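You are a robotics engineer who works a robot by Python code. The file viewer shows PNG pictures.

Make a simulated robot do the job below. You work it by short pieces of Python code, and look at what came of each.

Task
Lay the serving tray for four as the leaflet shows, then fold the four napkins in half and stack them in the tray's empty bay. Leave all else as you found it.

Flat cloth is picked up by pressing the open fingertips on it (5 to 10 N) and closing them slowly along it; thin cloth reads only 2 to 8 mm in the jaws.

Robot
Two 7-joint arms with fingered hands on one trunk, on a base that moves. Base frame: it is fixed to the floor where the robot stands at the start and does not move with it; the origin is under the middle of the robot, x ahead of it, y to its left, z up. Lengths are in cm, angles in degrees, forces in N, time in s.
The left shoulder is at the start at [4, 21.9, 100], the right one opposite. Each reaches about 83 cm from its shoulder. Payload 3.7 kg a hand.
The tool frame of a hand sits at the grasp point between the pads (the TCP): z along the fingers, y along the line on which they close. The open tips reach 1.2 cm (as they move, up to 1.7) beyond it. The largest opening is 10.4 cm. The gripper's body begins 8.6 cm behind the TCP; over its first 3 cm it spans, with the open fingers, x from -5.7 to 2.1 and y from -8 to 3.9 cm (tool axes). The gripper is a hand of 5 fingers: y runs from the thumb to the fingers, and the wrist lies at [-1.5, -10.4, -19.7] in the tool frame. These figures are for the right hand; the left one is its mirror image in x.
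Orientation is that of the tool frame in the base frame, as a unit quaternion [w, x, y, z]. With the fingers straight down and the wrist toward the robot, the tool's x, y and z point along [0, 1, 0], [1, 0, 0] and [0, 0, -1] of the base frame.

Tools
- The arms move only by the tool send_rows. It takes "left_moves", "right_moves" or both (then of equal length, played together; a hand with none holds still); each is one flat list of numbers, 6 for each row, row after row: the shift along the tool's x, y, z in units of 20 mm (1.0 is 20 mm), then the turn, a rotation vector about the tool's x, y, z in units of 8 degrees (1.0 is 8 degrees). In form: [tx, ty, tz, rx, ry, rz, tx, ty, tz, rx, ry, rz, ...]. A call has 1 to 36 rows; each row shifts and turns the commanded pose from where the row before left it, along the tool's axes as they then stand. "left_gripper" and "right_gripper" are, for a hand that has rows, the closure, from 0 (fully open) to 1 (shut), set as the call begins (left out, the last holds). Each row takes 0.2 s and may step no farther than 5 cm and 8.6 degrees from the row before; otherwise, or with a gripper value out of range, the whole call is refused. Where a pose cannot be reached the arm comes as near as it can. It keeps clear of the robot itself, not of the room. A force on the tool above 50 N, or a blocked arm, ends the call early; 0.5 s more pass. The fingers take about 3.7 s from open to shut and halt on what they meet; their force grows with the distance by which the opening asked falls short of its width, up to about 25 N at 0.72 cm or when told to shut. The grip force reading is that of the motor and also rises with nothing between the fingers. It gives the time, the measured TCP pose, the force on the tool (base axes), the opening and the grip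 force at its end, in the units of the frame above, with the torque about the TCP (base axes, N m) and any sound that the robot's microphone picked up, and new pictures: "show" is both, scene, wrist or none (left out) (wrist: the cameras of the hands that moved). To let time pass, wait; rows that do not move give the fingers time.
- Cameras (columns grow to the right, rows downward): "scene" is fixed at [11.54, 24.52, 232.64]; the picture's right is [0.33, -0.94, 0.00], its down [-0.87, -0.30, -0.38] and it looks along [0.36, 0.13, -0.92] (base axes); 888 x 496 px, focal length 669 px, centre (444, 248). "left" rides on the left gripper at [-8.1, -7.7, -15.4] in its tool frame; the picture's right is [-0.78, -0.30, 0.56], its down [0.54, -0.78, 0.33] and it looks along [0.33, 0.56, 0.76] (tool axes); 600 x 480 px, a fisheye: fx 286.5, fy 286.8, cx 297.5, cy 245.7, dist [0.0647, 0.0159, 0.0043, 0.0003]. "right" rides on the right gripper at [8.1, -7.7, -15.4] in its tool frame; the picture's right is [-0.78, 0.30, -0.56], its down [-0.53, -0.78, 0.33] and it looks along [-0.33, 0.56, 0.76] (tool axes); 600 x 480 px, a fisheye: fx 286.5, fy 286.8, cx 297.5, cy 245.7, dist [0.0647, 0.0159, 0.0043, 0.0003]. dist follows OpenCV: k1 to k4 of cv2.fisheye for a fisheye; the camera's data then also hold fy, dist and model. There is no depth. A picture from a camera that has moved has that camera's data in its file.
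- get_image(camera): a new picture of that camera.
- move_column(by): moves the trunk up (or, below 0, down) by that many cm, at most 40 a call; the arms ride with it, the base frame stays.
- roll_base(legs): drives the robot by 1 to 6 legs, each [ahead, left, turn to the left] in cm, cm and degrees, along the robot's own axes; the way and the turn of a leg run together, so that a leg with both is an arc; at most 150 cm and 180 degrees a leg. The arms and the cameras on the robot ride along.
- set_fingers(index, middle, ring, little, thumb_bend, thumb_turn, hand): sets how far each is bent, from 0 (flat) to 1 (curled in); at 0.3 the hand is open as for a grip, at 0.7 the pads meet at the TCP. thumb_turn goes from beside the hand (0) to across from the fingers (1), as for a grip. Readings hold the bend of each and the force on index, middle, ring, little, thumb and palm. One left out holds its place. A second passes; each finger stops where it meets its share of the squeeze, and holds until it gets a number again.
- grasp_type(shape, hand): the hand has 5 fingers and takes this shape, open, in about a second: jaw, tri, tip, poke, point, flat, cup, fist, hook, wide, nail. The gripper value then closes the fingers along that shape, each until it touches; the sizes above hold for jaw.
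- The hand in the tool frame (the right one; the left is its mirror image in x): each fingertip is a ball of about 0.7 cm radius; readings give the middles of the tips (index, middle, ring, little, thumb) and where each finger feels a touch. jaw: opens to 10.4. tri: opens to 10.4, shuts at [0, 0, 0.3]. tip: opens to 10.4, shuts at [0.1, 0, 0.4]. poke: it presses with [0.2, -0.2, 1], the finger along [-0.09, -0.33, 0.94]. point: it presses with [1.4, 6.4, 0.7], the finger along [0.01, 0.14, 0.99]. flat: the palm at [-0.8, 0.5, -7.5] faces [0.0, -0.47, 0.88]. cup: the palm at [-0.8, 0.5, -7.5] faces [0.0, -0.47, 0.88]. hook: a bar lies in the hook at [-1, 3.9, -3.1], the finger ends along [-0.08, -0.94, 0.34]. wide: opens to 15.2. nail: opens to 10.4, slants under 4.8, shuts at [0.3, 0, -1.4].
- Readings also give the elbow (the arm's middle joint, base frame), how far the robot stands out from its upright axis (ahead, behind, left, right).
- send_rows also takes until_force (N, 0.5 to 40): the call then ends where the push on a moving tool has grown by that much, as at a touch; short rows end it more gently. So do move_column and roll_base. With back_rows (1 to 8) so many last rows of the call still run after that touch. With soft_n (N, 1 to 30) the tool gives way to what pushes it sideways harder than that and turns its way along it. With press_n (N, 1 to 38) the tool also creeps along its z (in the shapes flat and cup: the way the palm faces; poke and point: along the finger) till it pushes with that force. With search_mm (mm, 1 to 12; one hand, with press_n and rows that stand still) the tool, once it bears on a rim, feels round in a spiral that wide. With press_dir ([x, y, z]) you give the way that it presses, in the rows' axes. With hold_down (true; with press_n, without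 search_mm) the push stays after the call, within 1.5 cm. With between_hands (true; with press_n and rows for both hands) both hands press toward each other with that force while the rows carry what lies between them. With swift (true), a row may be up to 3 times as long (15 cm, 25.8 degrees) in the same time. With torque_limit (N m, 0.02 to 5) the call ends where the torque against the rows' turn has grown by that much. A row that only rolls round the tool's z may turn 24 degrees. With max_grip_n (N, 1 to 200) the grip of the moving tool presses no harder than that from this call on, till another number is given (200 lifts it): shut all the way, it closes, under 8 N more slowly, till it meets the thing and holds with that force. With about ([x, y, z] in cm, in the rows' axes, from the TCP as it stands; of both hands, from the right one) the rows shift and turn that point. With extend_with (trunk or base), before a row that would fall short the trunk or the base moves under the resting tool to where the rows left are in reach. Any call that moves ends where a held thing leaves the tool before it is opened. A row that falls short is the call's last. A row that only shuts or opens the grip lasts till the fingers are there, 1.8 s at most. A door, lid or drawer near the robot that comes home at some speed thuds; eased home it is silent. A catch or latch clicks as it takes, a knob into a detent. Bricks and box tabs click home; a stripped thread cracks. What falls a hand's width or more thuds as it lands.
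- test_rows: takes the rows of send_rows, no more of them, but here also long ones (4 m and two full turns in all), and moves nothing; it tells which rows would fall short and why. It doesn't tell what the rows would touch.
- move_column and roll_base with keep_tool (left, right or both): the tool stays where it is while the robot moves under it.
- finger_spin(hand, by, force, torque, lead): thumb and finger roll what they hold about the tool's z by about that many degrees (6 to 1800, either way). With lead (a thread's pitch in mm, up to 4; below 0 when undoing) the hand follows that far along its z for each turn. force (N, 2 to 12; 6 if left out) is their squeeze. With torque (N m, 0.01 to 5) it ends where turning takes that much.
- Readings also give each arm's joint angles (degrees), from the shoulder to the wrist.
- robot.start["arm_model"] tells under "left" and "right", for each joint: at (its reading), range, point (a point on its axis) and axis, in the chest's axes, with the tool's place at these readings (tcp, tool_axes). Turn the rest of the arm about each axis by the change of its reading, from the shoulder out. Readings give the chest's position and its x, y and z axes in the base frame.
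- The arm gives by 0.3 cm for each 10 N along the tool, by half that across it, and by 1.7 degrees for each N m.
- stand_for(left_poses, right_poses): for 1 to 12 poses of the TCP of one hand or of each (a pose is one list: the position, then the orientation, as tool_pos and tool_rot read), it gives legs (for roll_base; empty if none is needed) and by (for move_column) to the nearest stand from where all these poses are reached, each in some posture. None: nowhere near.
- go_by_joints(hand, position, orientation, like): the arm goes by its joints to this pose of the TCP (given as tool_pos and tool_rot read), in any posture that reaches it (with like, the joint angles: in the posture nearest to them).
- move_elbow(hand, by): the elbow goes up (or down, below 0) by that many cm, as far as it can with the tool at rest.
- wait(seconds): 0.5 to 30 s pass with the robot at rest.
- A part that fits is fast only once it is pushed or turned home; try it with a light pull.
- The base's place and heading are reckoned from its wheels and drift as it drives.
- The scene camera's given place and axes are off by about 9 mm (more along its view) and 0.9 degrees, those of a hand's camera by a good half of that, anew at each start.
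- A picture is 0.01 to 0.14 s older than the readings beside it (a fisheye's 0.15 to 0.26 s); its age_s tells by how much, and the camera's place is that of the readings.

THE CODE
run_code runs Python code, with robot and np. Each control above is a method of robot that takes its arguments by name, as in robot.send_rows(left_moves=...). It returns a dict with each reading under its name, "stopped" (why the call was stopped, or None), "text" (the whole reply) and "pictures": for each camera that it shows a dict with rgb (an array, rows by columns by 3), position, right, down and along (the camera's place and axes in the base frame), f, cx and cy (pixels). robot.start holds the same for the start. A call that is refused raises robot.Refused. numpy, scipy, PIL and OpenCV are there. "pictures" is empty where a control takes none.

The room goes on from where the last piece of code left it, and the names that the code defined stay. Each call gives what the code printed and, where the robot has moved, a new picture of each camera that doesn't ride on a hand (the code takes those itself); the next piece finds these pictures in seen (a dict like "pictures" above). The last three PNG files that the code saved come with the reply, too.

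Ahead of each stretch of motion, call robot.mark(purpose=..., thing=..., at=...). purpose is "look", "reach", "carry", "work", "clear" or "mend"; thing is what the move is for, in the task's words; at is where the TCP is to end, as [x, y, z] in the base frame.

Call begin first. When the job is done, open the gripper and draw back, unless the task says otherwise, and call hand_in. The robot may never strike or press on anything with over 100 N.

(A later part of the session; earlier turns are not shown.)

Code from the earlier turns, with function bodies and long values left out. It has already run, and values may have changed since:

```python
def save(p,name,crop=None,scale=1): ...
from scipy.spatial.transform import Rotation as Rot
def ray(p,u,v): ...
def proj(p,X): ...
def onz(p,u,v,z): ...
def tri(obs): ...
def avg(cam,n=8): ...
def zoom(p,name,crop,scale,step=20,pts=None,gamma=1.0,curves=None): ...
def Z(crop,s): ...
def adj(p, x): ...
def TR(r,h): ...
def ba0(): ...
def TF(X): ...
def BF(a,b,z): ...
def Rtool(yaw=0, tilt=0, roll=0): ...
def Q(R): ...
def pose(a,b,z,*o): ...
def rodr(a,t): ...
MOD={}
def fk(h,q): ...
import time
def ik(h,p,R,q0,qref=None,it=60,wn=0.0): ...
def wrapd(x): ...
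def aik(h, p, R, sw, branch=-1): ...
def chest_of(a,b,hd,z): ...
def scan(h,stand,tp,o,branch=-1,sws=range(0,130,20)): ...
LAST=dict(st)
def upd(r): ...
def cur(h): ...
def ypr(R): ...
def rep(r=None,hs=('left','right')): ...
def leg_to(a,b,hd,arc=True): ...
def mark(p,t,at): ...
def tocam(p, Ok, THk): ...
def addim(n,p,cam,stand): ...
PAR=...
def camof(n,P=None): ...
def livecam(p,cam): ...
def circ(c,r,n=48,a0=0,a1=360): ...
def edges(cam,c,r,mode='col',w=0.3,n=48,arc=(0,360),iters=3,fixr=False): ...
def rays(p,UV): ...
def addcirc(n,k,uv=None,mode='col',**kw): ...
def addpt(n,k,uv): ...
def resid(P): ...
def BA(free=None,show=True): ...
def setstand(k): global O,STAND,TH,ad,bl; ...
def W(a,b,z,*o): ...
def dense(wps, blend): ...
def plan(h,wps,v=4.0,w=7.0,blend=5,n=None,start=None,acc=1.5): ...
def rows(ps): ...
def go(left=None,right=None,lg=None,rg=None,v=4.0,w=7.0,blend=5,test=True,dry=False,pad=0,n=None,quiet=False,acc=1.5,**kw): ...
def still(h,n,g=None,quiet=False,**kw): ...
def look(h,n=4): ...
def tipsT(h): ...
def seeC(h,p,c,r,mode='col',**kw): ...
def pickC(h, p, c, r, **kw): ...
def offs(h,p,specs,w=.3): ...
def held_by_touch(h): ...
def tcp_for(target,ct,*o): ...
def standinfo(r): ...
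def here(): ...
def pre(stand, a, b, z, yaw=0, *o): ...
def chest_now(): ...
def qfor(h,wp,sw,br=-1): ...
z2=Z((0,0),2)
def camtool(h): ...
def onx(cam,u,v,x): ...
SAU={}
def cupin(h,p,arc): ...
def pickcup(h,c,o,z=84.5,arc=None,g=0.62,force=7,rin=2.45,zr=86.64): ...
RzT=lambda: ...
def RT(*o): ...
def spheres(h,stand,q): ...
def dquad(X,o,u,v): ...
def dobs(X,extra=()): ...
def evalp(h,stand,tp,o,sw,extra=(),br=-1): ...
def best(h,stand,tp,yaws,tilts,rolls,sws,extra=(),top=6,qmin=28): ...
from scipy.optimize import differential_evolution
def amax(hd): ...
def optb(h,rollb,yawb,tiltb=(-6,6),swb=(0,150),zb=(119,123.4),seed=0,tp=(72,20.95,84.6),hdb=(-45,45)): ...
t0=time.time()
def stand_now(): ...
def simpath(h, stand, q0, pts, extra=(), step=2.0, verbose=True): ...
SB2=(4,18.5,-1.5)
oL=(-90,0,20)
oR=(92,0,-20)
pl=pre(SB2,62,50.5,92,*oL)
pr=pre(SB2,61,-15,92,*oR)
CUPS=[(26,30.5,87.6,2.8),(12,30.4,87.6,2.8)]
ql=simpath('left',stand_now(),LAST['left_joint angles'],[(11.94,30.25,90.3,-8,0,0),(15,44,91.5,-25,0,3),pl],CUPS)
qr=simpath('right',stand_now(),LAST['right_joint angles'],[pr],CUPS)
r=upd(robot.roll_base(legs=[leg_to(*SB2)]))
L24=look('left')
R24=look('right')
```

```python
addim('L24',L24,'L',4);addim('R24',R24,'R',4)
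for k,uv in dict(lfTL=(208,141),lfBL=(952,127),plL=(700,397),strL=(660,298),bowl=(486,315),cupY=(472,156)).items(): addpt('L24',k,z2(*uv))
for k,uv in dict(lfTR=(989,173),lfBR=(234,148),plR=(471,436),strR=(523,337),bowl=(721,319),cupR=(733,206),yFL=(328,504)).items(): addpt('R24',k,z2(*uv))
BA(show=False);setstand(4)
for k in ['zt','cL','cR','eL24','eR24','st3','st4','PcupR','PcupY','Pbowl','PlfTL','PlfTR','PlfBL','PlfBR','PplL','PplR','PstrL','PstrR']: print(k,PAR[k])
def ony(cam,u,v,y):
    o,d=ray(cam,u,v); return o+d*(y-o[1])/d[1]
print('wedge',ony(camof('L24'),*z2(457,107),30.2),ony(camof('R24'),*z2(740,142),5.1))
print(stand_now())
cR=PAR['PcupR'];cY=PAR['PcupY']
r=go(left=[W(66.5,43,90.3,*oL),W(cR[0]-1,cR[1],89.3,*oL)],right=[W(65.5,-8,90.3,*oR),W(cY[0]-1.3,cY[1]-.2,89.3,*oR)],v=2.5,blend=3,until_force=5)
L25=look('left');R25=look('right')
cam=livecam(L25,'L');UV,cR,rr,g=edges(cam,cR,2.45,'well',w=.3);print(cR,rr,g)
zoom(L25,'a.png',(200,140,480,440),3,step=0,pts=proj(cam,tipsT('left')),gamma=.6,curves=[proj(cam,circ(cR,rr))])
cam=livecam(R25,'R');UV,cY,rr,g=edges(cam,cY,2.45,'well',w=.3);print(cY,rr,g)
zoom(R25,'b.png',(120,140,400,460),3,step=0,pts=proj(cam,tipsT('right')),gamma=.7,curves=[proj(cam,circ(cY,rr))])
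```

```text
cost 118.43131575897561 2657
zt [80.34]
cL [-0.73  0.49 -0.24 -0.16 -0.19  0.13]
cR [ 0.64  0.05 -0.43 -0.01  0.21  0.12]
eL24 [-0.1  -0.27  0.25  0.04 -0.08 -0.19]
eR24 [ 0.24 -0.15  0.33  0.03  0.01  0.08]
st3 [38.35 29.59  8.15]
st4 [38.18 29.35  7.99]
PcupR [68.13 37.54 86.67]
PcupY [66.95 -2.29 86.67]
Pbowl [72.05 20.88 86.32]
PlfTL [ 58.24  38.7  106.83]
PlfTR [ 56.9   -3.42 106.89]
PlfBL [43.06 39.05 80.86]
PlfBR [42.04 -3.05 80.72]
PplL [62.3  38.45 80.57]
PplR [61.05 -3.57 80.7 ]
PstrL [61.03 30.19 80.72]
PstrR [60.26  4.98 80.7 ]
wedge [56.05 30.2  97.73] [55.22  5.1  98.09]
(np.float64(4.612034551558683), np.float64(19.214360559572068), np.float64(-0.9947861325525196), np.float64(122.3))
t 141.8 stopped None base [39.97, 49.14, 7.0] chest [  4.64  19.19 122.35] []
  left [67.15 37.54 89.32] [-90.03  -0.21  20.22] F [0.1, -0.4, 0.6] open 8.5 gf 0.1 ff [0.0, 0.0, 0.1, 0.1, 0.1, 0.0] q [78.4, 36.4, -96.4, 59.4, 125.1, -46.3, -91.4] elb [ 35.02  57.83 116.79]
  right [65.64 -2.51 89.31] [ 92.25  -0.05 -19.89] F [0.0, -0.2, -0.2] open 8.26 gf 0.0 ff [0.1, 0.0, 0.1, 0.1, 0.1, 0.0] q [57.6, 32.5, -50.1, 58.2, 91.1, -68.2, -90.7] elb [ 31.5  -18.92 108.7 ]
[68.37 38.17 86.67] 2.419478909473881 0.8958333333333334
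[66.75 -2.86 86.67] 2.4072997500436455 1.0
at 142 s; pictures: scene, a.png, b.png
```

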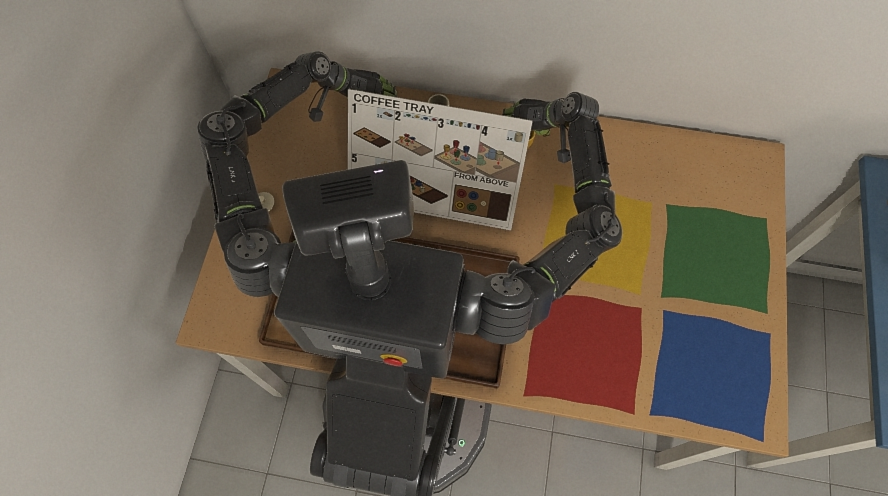

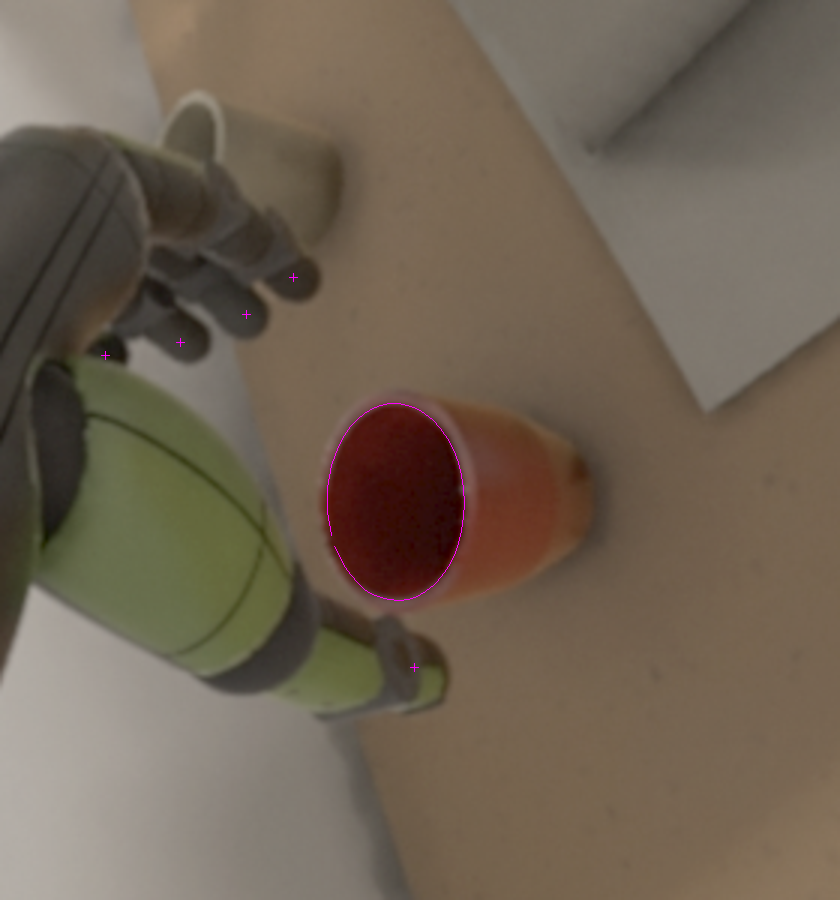

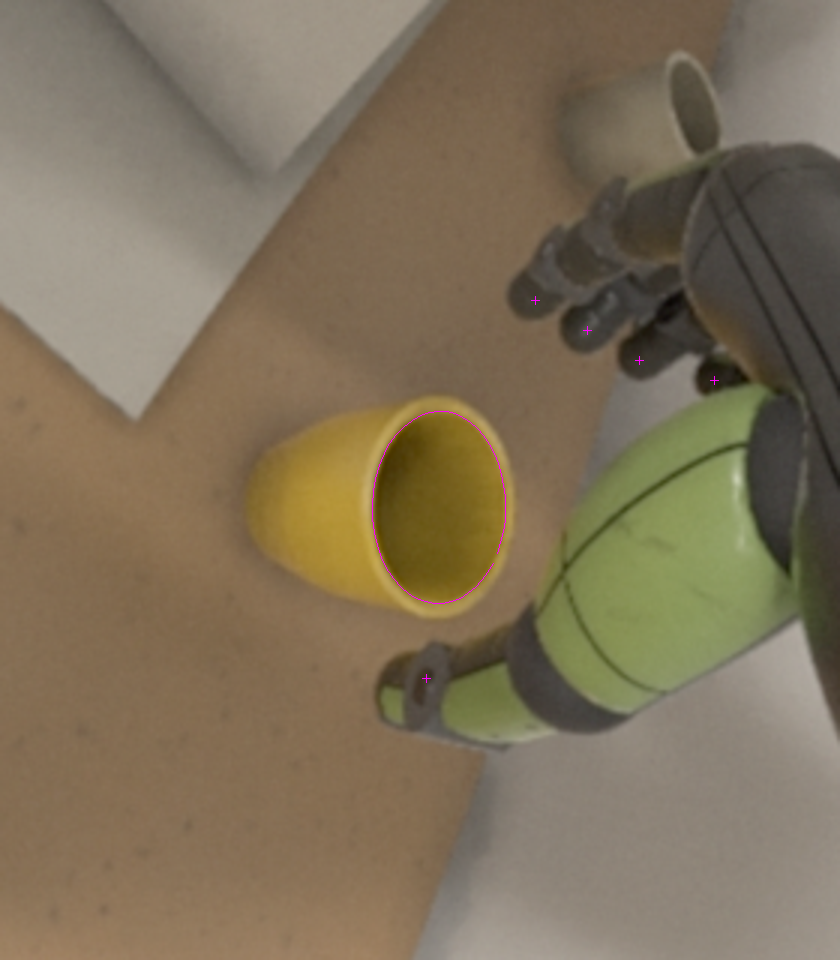

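```python
PL=tcp_for([68.5,38.1,84.1],np.array([0.15,-0.1,0.35]),*oL);PR=tcp_for([66.95,-2.75,84.1],np.array([-0.15,-0.1,0.35]),*oR);print(PL,PR)
r=go(left=[W(*PL,*oL)],right=[W(*PR,*oR)],v=2,until_force=4)
L26=look('left');R26=look('right')
cl=livecam(L26,'L');UV,a,rr,g1=edges(cl,cR,2.45,'well',w=.2,arc=(120,290));print(a,rr,g1)
cr=livecam(R26,'R');UV,b,rr,g2=edges(cr,cY,2.45,'well',w=.2,arc=(70,240));print(b,rr,g2)
if not r['stopped'] and np.linalg.norm((a-cR)[:2])<.7 and np.linalg.norm((b-cY)[:2])<.7:
    r=upd(robot.send_rows(left_moves=[0.]*18,right_moves=[0.]*18,left_gripper=.62,right_gripper=.62,max_grip_n=8));rep(r)
    for h in('left','right'): print(r[h+'_fingertips'],r.get(h+'_touch'))
    L26=look('left');R26=look('right');cl=livecam(L26,'L');cr=livecam(R26,'R')
zoom(L26,'a.png',(200,140,480,440),3,step=0,pts=proj(cl,tipsT('left')),gamma=.6,curves=[proj(cl,circ(a,2.45)),proj(cl,circ(np.r_[a[:2],80.35],1.7))])
zoom(R26,'b.png',(120,140,400,460),3,step=0,pts=proj(cr,tipsT('right')),gamma=.7,curves=[proj(cr,circ(b,2.45)),proj(cr,circ(np.r_[b[:2],80.35],1.7))])
```

```text
[68.24 38.   84.38] [66.69 -2.66 84.38]
t 144.3 stopped None base [39.97, 49.14, 7.0] chest [  4.65  19.2  122.3 ] []
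  left [68.18 37.93 84.31] [-90.04   0.45  19.71] F [0.2, -0.4, 0.5] open 8.5 gf 0.0 ff [0.0, 0.0, 0.1, 0.0, 0.1, 0.1] q [72.2, 30.5, -93.8, 46.2, 129.7, -48.0, -101.9] elb [ 35.72  55.01 113.6 ]
  right [66.68 -2.61 84.36] [ 91.69   0.05 -19.89] F [0.0, 0.0, 0.0] open 8.26 gf 0.1 ff [0.0, 0.1, 0.0, 0.1, 0.0, 0.0] q [56.3, 27.2, -49.4, 46.6, 91.2, -65.5, -99.4] elb [ 32.37 -16.33 107.38]
[68.42 38.08 86.67] 2.369811749177065 1.0
[66.74 -2.89 86.67] 2.416036499372457 1.0
t 146.8 stopped None base [39.97, 49.14, 7.0] chest [  4.66  19.2  122.3 ] []
  left [68.26 37.84 84.45] [-90.04   0.45  19.71] F [0.3, -0.5, 0.5] open 4.41 gf 8.1 ff [4.1, 2.9, 0.3, 0.1, 7.2, 0.0] q [72.4, 30.4, -93.8, 46.2, 129.6, -48.0, -101.7] elb [ 35.81  54.9  113.72]
  right [66.68 -2.63 84.35] [ 91.69   0.05 -19.89] F [0.3, -0.1, 0.1] open 4.48 gf 8.4 ff [3.2, 3.2, 0.7, 0.1, 7.3, 0.1] q [56.3, 27.2, -49.4, 46.6, 91.2, -65.5, -99.4] elb [ 32.37 -16.33 107.38]
[[-0.57, 2.76, 0.43], [1.07, 2.8, 0.45], [2.73, 2.11, -0.03], [4.2, 2.28, -1.21], [-0.03, -3.36, 0.34]] [[-0.46, 2.19, 0.47], [0.9, 2.21, 0.33], [2.43, 1.63, -0.06], None, [0.11, -2.84, 0.29]]
[[0.54, 2.93, 0.35], [-1.13, 3.11, 0.39], [-2.75, 2.69, 0.07], [-4.29, 2.66, -1.27], [0.01, -3.08, 0.26]] [[0.58, 2.54, 0.4], [-1.06, 2.57, 0.41], [-2.47, 2.19, -0.09], None, [-0.06, -2.45, 0.29]]
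at 147 s; pictures: scene, a.png, b.png
```

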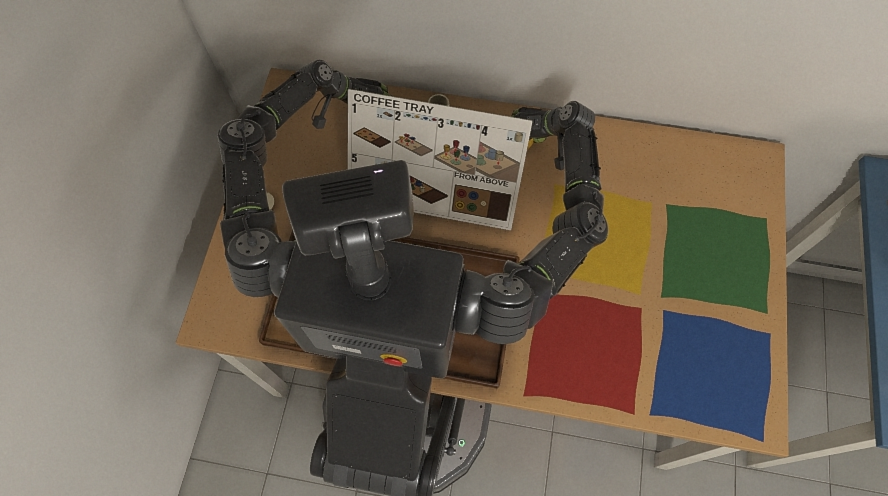

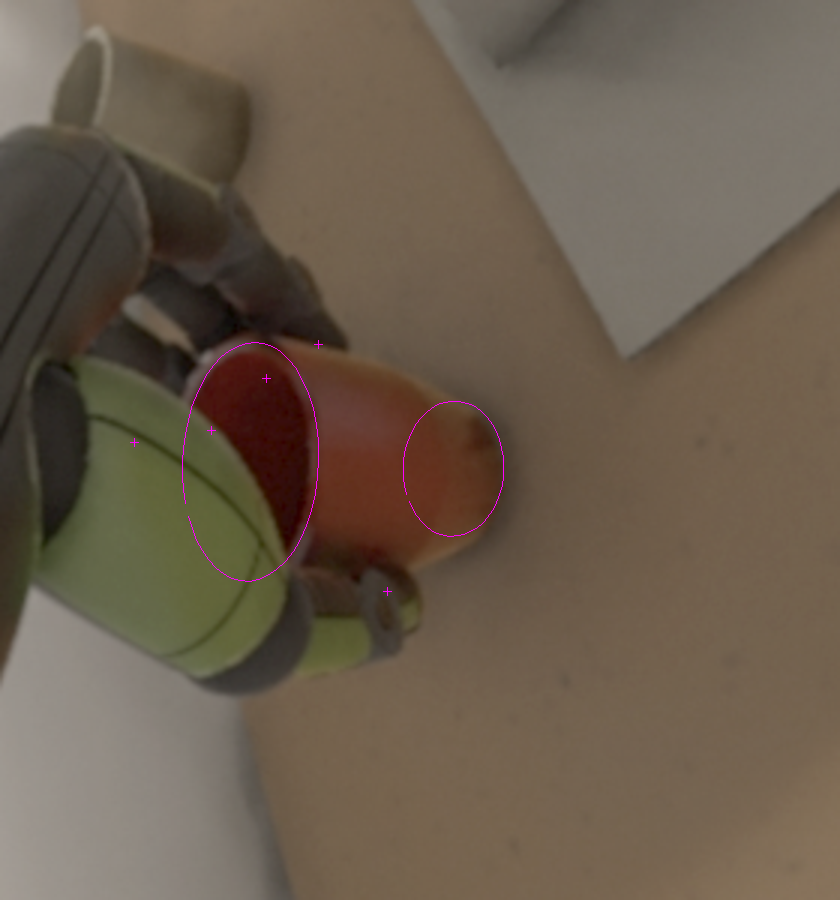

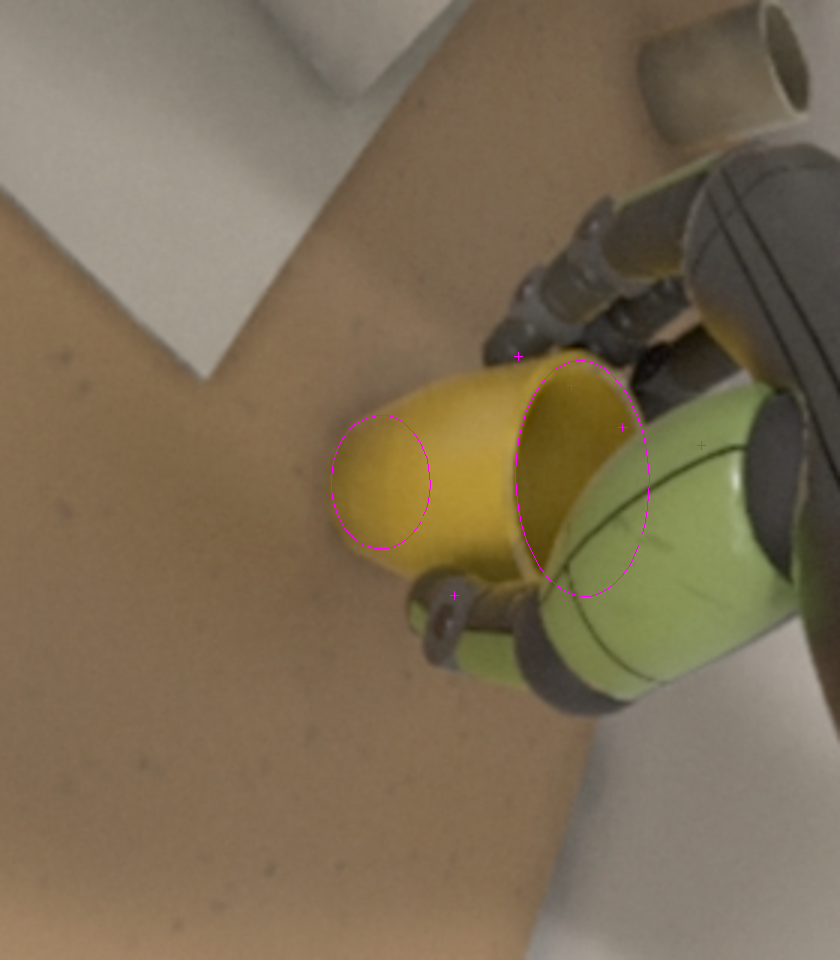

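```python
mark('carry','red and yellow cups',(26,42.6,85.4))
r=go(left=[W(68.1,38.2,88.5,*oL),W(66,47,90,*oL),W(62,51,91,*oL)],right=[W(66.6,-3,88.5,*oR),W(65,-13,90,*oR),W(59,-21,91,*oR)],v=3,acc=1,blend=3)
for h in('left','right'): print(r.get(h+'_touch'))
if not r['stopped']:
    r=upd(robot.roll_base(legs=[leg_to(-22,27,0)]));rep(r)
    PAR['st5']=PAR['st4'].copy();setstand(5)
    L27=look('left');R27=look('right')
    for n,p,c in(('a.png',L27,'L'),('b.png',R27,'R')):
        cam=livecam(p,c);zoom(p,n,(0,0,600,480),2,step=0,curves=[proj(cam,circ(SAU[k],4.88)) for k in SAU],pts=proj(cam,[PAR[k] for k in PAR if k[0]=='P']),gamma=.8)
```

```text
t 149.6 stopped None base [39.97, 49.15, 7.0] chest [  4.58  19.19 122.32] []
  left [61.88 51.06 91.04] [-89.94  -0.1   19.99] F [0.3, -0.5, -0.3] open 4.41 gf 8.5 ff [4.1, 2.9, 0.3, 0.0, 7.3, 0.1] q [78.1, 55.2, -94.3, 66.4, 130.0, -54.1, -102.9] elb [ 28.22  65.65 118.21]
  right [ 59.04 -20.98  91.  ] [ 92.26   0.03 -20.23] F [0.0, 0.2, -1.0] open 4.51 gf 8.2 ff [3.1, 3.6, 0.7, 0.0, 7.7, 0.1] q [51.8, 51.4, -41.4, 56.9, 102.1, -79.6, -108.2] elb [ 24.7  -27.06 110.7 ]
[[-0.54, 2.2, 0.33], [1.02, 2.23, 0.25], [2.46, 1.69, -0.07], None, [0.11, -2.95, 0.26]]
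[[0.52, 2.54, 0.41], [-1.0, 2.59, 0.42], [-2.42, 2.28, -0.08], None, [-0.08, -2.53, 0.32]]
t 152.0 stopped None base [12.88, 52.56, 7.7] chest [-21.88  26.72 122.36] []
  left [35.05 59.31 91.14] [-89.25  -0.08  20.1 ] F [0.2, -0.1, -0.3] open 4.38 gf 7.9 ff [3.8, 3.0, 0.6, 0.0, 7.3, 0.1] q [78.2, 55.3, -94.4, 66.5, 129.9, -54.0, -102.8] elb [  1.25  73.48 118.22]
  right [ 33.1  -12.8   91.09] [ 92.97   0.02 -20.25] F [0.0, -0.1, -0.7] open 4.44 gf 8.1 ff [3.1, 4.0, 0.9, 0.0, 7.7, 0.0] q [51.7, 51.5, -41.3, 57.1, 102.1, -79.5, -108.1] elb [ -1.09 -19.31 110.72]
at 152 s; pictures: scene, a.png, b.png
```

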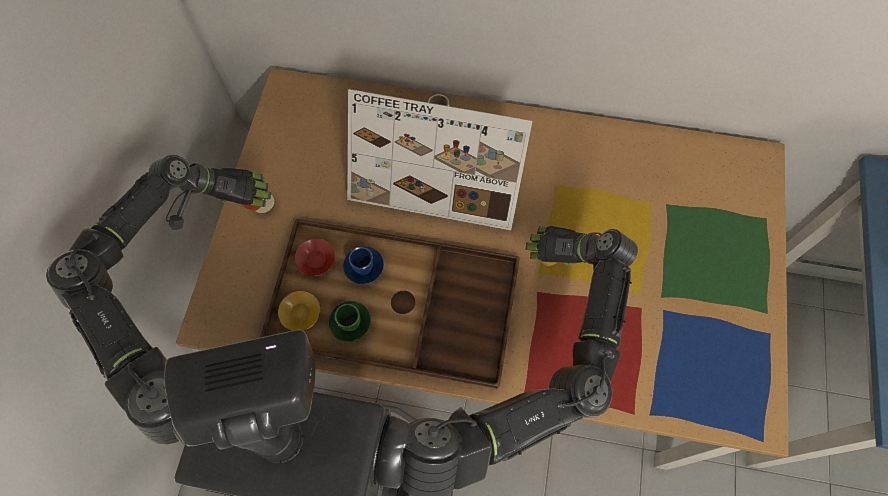

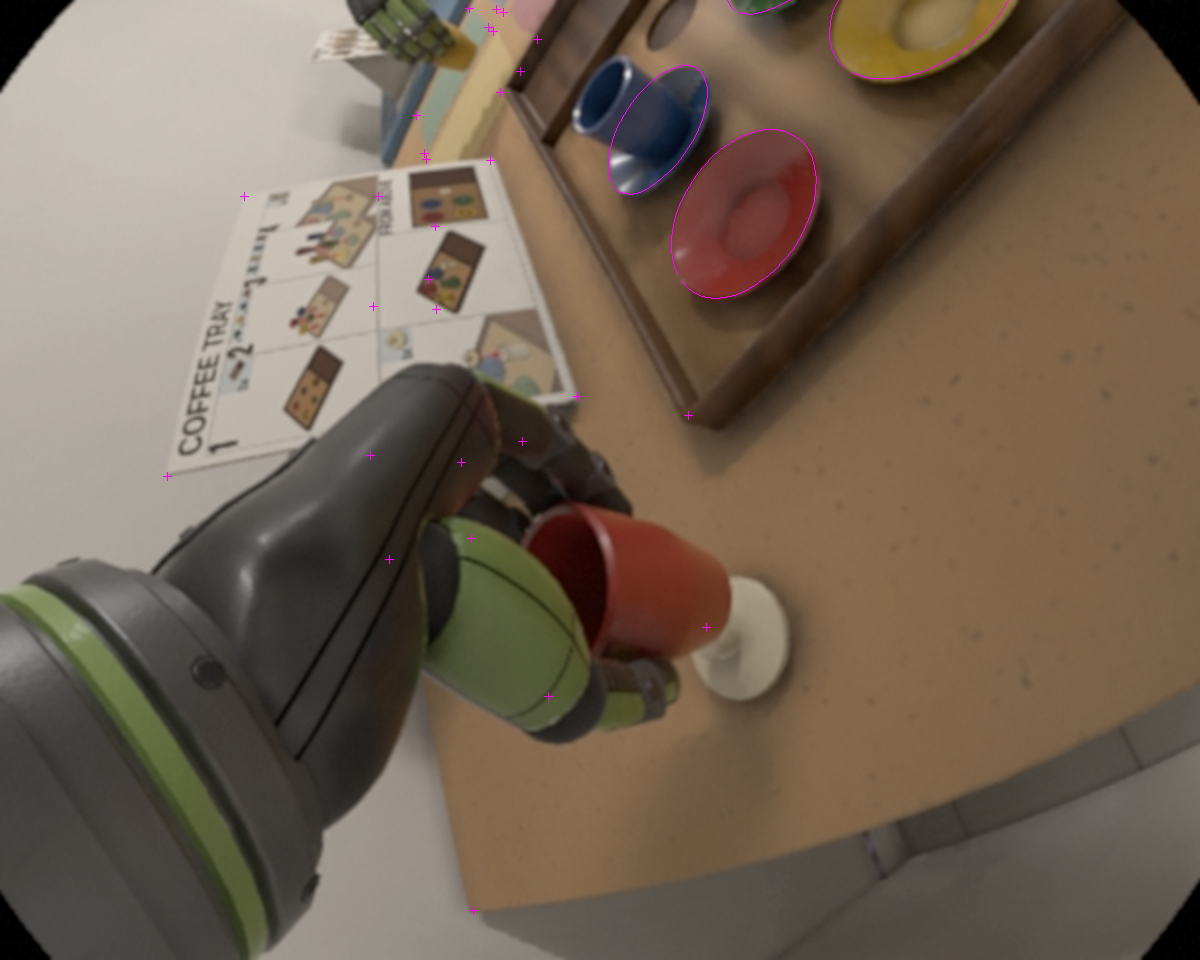

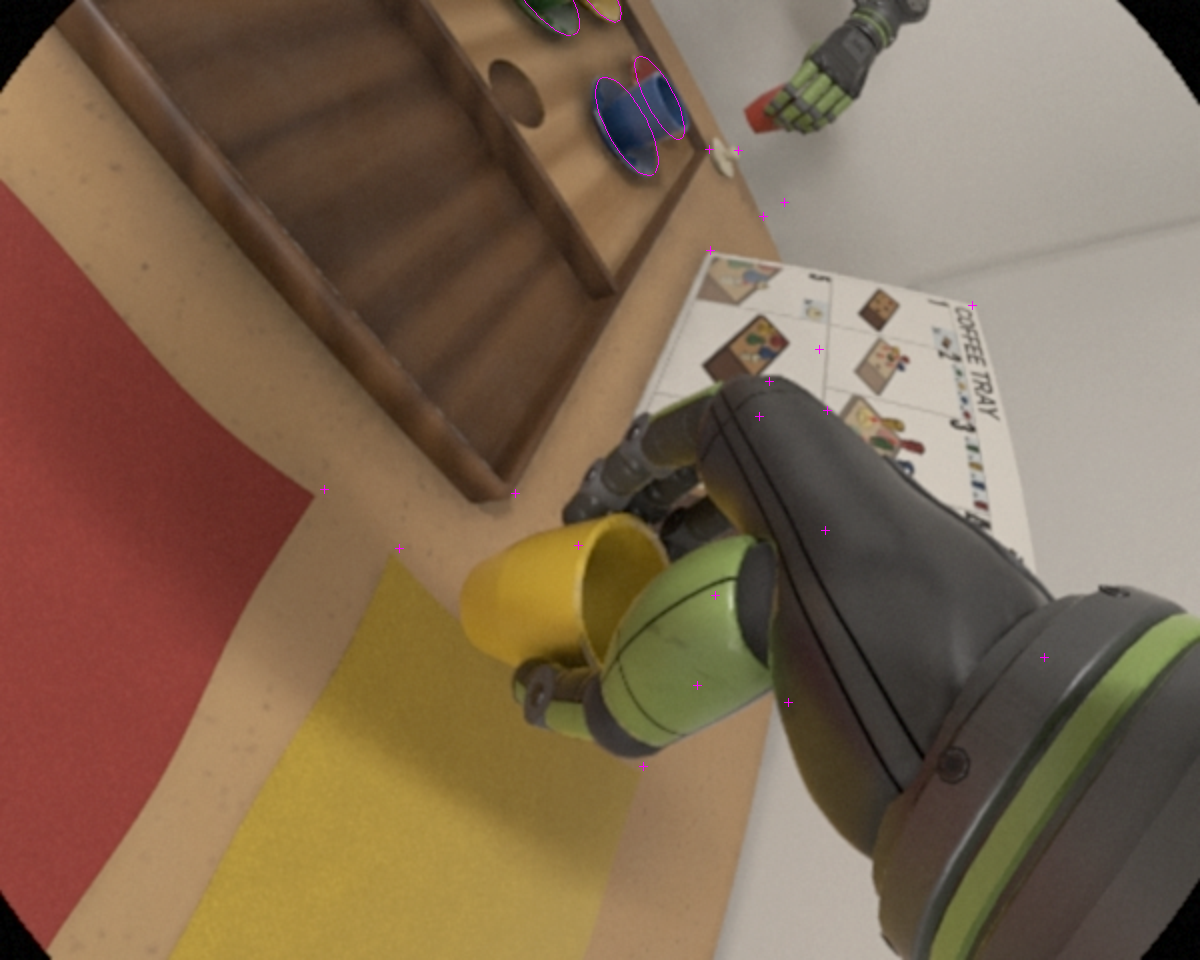

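```python
oL=(-40,0,20);oR=(62,0,-20)
CUPS=[(26,30.5,87.6,2.8),(12,30.4,87.6,2.8),(26,42.7,87.6,2.8)]
qr=simpath('right',stand_now(),LAST['right_joint angles'],[(18,10,93,70,0,-20),(13,28,93.3,*oR),(11.5,42.5,93,*oR),(11.5,42.5,85.3,*oR)],CUPS)
P=tcp_for([SAU['wR'][0],SAU['wR'][1],87.6],np.array([0.15,-0.3,0.35]),*oL);print(P)
mark('carry','red cup',(P[0],P[1],85.4))
r=go(left=[W(P[0],P[1],91,*oL),W(*P,*oL)],right=[W(18,8,93,70,0,-20)],v=3,acc=1,blend=3)
def fitcup(h,p,arc,dz=2.2,rin=2.45,rb=1.7,H=6.28):
    t,R=cur(h);cam=livecam(p,h[0].upper());c0=TF(t+R@np.array([.15*(1 if h=='left' else -1),-.15,.35]));c0[2]=TF(t)[2]+dz
    UV,cc,rr,g=edges(cam,c0,rin,'well',w=.2,arc=arc);o=cam['position'];print('rim',cc,round(rr,2),round(g,2),'by size',o+(cc-o)*rin/rr,'touch',np.mean([TF(t+R@np.array(LAST[h+'_touch'][i])) for i in(0,1,4,4)],0))
    return cc,cam,[proj(cam,circ(cc,rin)),proj(cam,circ(cc-[0,0,H],rb))]
L28=look('left');cc,cam,cv=fitcup('left',L28,(170,330))
c,c2,_=pickC('left',L28,SAU['wR'],4.88,w=.12,arc=(140,320),mode='chroma');print(SAU['wR'])
zoom(L28,'a.png',(200,140,480,440),4,step=0,curves=cv+[proj(cam,circ(c,4.88)),proj(cam,circ(c-[0,0,1.5],2.15))],gamma=.7)
```

```text
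right [ 18.  10.  93.  70.   0. -20.] clear (np.float64(11.1), (0, 18)) marg 14 err 0.0 [ 33.  59. -48. 130.  54. -59. -16.] elb [ -7. -22. 108.]
right [ 13.   28.   93.3  62.    0.  -20. ] clear (np.float64(4.2), (6, 16)) marg 9 err 0.0 [ 37.  20. -64. 131.  19. -91.  10.] elb [ 1. -5. 99.]
right [ 11.5  42.5  93.   62.    0.  -20. ] clear (np.float64(4.6), (6, 16)) marg 15 err 0.0 [ 40.  -6. -74. 110.   9. -94.  16.] elb [ 3. 10. 99.]
right [ 11.5  42.5  85.3  62.    0.  -20. ] clear (np.float64(4.7), (6, 11)) marg 18 err 0.0 [ 35.  -2. -79. 103.   4. -81.  18.] elb [ 0.  8. 97.]
[25.99 42.34 87.88]
t 155.6 stopped None base [12.88, 52.55, 7.7] chest [-21.84  26.65 122.29] []
  left [26.14 42.34 87.77] [-40.3   -0.24  19.85] F [0.0, 0.3, -0.2] open 4.41 gf 7.7 ff [4.1, 2.9, 0.4, 0.0, 7.3, 0.0] q [77.7, 47.6, -106.0, 115.0, 28.4, -53.9, 45.5] elb [  4.2   70.65 116.98]
  right [18.07  7.98 92.91] [ 69.87  -0.07 -20.05] F [0.0, -0.1, -1.1] open 4.51 gf 8.1 ff [3.0, 3.8, 0.4, 0.0, 7.1, 0.0] q [31.6, 63.0, -45.8, 129.6, 57.6, -55.6, -19.4] elb [ -8.82 -22.86 109.7 ]
rim [26.21 42.64 89.97] 2.4 1.0 by size [26.52 42.74 89.75] touch [26.04 42.81 87.51]
seen [26.64 42.99 82.88] 4.85 0.81 by size [26.72 43.01 82.78]
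[25.93 42.73 82.88]
at 156 s; pictures: scene, a.png
```

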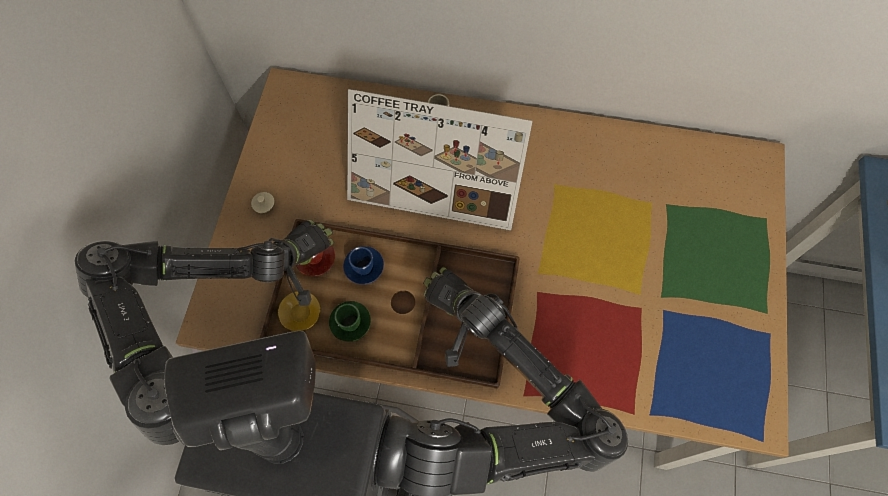

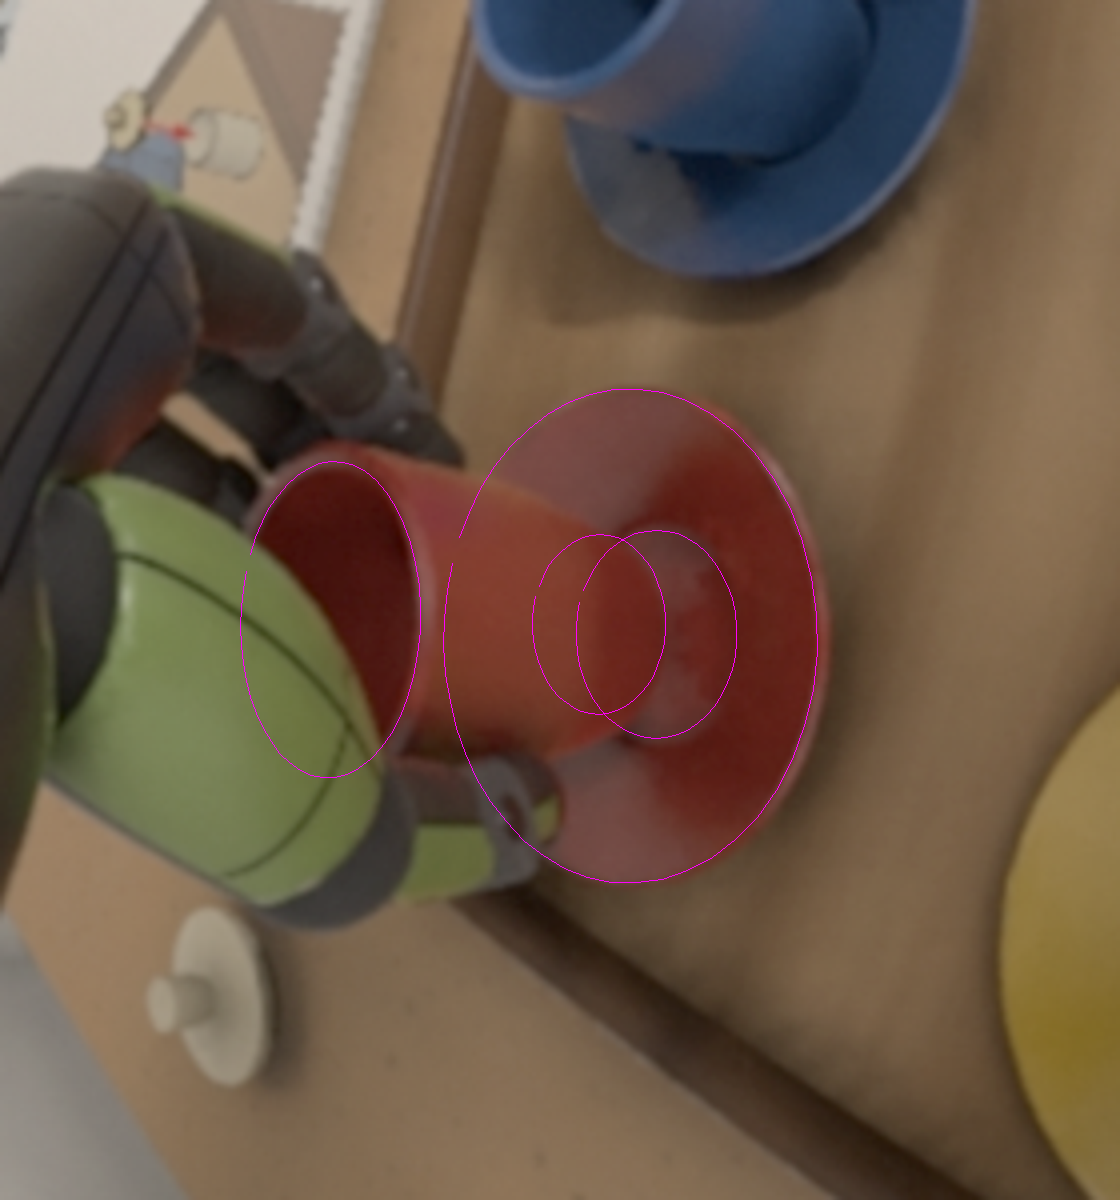

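```python
c,c2,_=pickC('left',L28,SAU['wY']+[.4,.2,0],4.88,w=.12,arc=(-90,120));print(c-SAU['wY'])
c,c2,_=pickC('left',L28,SAU['wB']+[.4,.2,0],4.88,w=.12,arc=(90,250));print(c-SAU['wB'])
r=go(left=[W(26.3,42.54,86.5,*oL),W(26.3,42.54,84.8,*oL)],v=1.0,blend=1,until_force=2.5);print(r.get('left_touch'))
z=TF(cur('left')[0])[2]
if z<85.85:
    mark('clear','red cup',(26.3,42.5,91))
    r=still('left',1,g=0.25)
L29=look('left');cc,cam,cv=(lambda cam:(edges(cam,(26.45,42.95,87.6),2.45,'well',w=.2,arc=(170,330))[1],cam,0))(livecam(L29,'L'));print(cc)
zoom(L29,'a.png',(200,140,480,440),4,step=0,curves=[proj(cam,circ(cc,2.45)),proj(cam,circ(np.r_[cc[:2],82.88],4.88))],gamma=.7)
```

```text
seen [12.66 43.2  82.88] 4.93 1.0 by size [12.65 43.15 83.05]
[0.66 0.41 0.  ]
seen [26.58 30.97 82.88] 4.88 1.0 by size [26.57 30.97 82.89]
[0.74 0.38 0.  ]
t 157.5 stopped stopped in row 3 (left hand): the force on the tool changed by as much as was asked; the commanded pose now lies on the row's line, as far along as the tool got base [12.88, 52.55, 7.7] chest [-21.86  26.66 122.29] []
  left [26.34 42.56 85.28] [-39.77   0.08  20.26] F [0.1, 0.6, 0.9] open 4.38 gf 7.6 ff [4.2, 3.0, 0.3, 0.0, 7.0, 0.1] q [73.8, 46.7, -105.8, 112.2, 24.0, -52.5, 47.1] elb [  4.12  70.26 115.39]
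[[-0.48, 2.22, 0.42], [1.03, 2.21, 0.23], [2.41, 1.55, -0.21], None, [0.22, -2.9, 0.3]]
t 158.8 stopped None base [12.88, 52.55, 7.7] chest [-21.86  26.65 122.29] []
  left [26.33 42.56 85.28] [-39.77   0.08  20.26] F [0.3, 0.4, 0.5] open 7.88 gf 0.0 ff [0.1, 0.0, 0.0, 0.1, 0.0, 0.1] q [73.8, 46.7, -105.8, 112.2, 23.9, -52.5, 47.2] elb [  4.12  70.26 115.39]
[26.32 43.05 87.6 ]
at 159 s; pictures: scene, a.png
```

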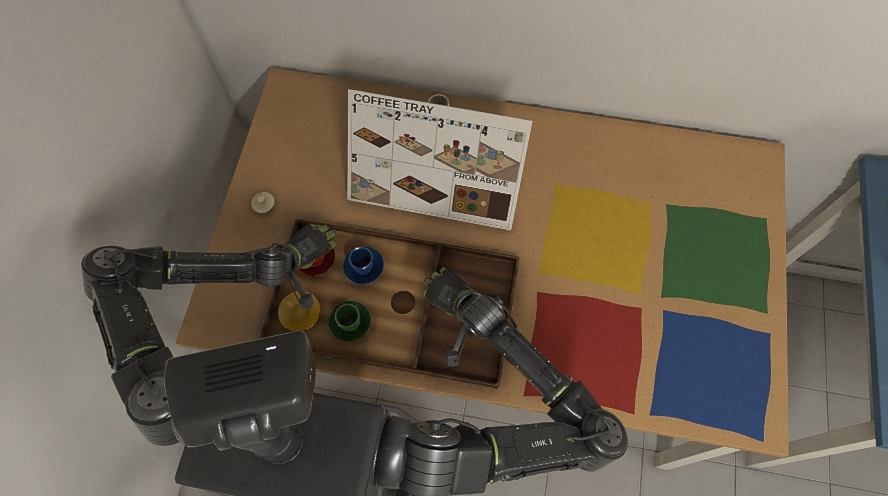

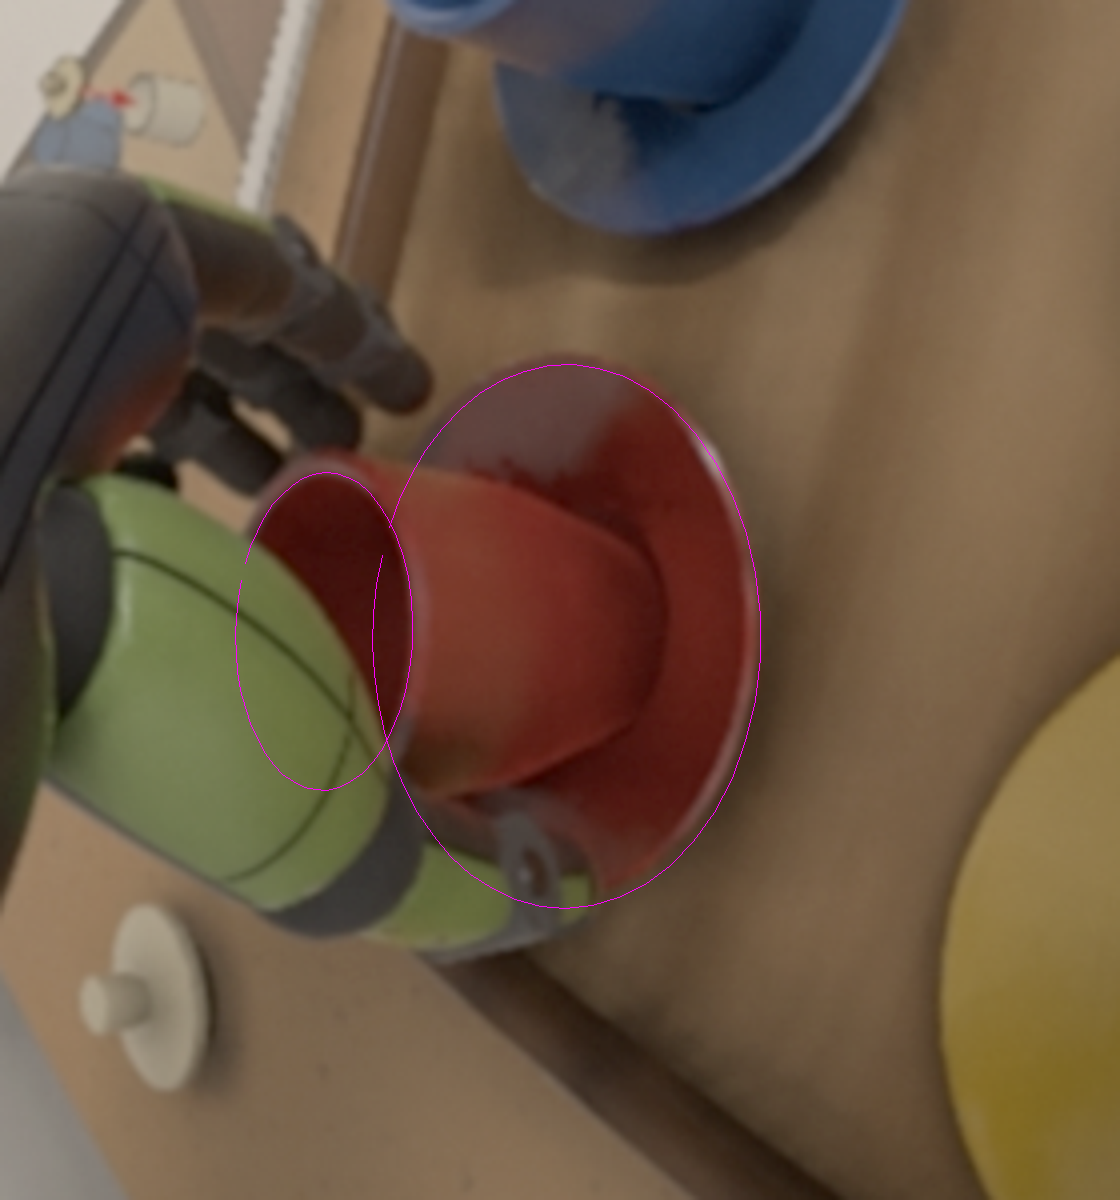

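```python
r=go(left=[W(26.3,42.6,92,*oL),W(33,58,96,-30,0,-5)],right=[W(16,17,93.3,66,0,-20)],blend=3,lg=0.15)
P=tcp_for([SAU['wY'][0]-.1,SAU['wY'][1]-.3,87.6],np.array([-0.15,0.05,0.35]),*oR);print(P)
mark('carry','yellow cup',(P[0],P[1],85.3))
r=go(right=[W(13,30,93.3,*oR),W(P[0],P[1],93.3,*oR),W(*P,*oR)],v=3,acc=1.2,blend=[5,3])
R30=look('right');cc,cam,cv=fitcup('right',R30,(50,220))
c,c2,_=pickC('right',R30,SAU['wY'],4.88,w=.15,arc=(60,240));print(SAU['wY'])
zoom(R30,'a.png',(120,140,400,460),4,step=0,curves=cv+[proj(cam,circ(c,4.88)),proj(cam,circ(c-[0,0,1.5],2.15))],gamma=.7)
zoom(R30,'b.png',(0,0,600,480),2,step=0,curves=[proj(cam,circ(SAU[k],4.88)) for k in SAU],gamma=.8)
```

```text
t 161.6 stopped None base [12.88, 52.55, 7.7] chest [-21.85  26.78 122.29] []
  left [32.88 58.   95.86] [-29.93   0.41  -5.12] F [0.4, 0.2, -0.2] open 8.82 gf 0.0 ff [0.0, 0.1, 0.0, 0.1, 0.0, 0.0] q [87.1, 63.1, -98.6, 87.0, 100.5, -42.2, -10.0] elb [ -1.94  75.98 121.2 ]
  right [16.02 17.03 93.31] [ 66.22  -0.13 -20.03] F [0.2, -0.1, -1.0] open 4.58 gf 7.9 ff [3.0, 3.6, 0.7, 0.0, 7.2, 0.0] q [34.6, 44.3, -52.1, 134.9, 38.4, -73.6, -2.0] elb [ -3.67 -16.33 103.49]
[11.64 42.56 87.88]
t 164.6 stopped None base [12.88, 52.55, 7.7] chest [-21.84  26.96 122.26] []
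  right [11.7  42.63 87.84] [ 62.03   0.13 -19.97] F [0.1, 0.0, -0.8] open 4.44 gf 8.0 ff [3.5, 3.7, 1.1, 0.0, 7.5, 0.0] q [45.6, -0.9, -84.5, 106.3, 11.8, -83.8, 26.7] elb [  4.56   7.17 100.3 ]
rim [11.6  42.25 90.04] 2.42 1.0 by size [11.76 42.26 89.93] touch [11.94 42.55 87.57]
seen [11.83 42.45 82.88] 4.93 1.0 by size [11.67 42.44 83.07]
[12.   42.79 82.88]
at 165 s; pictures: scene, a.png, b.png
```

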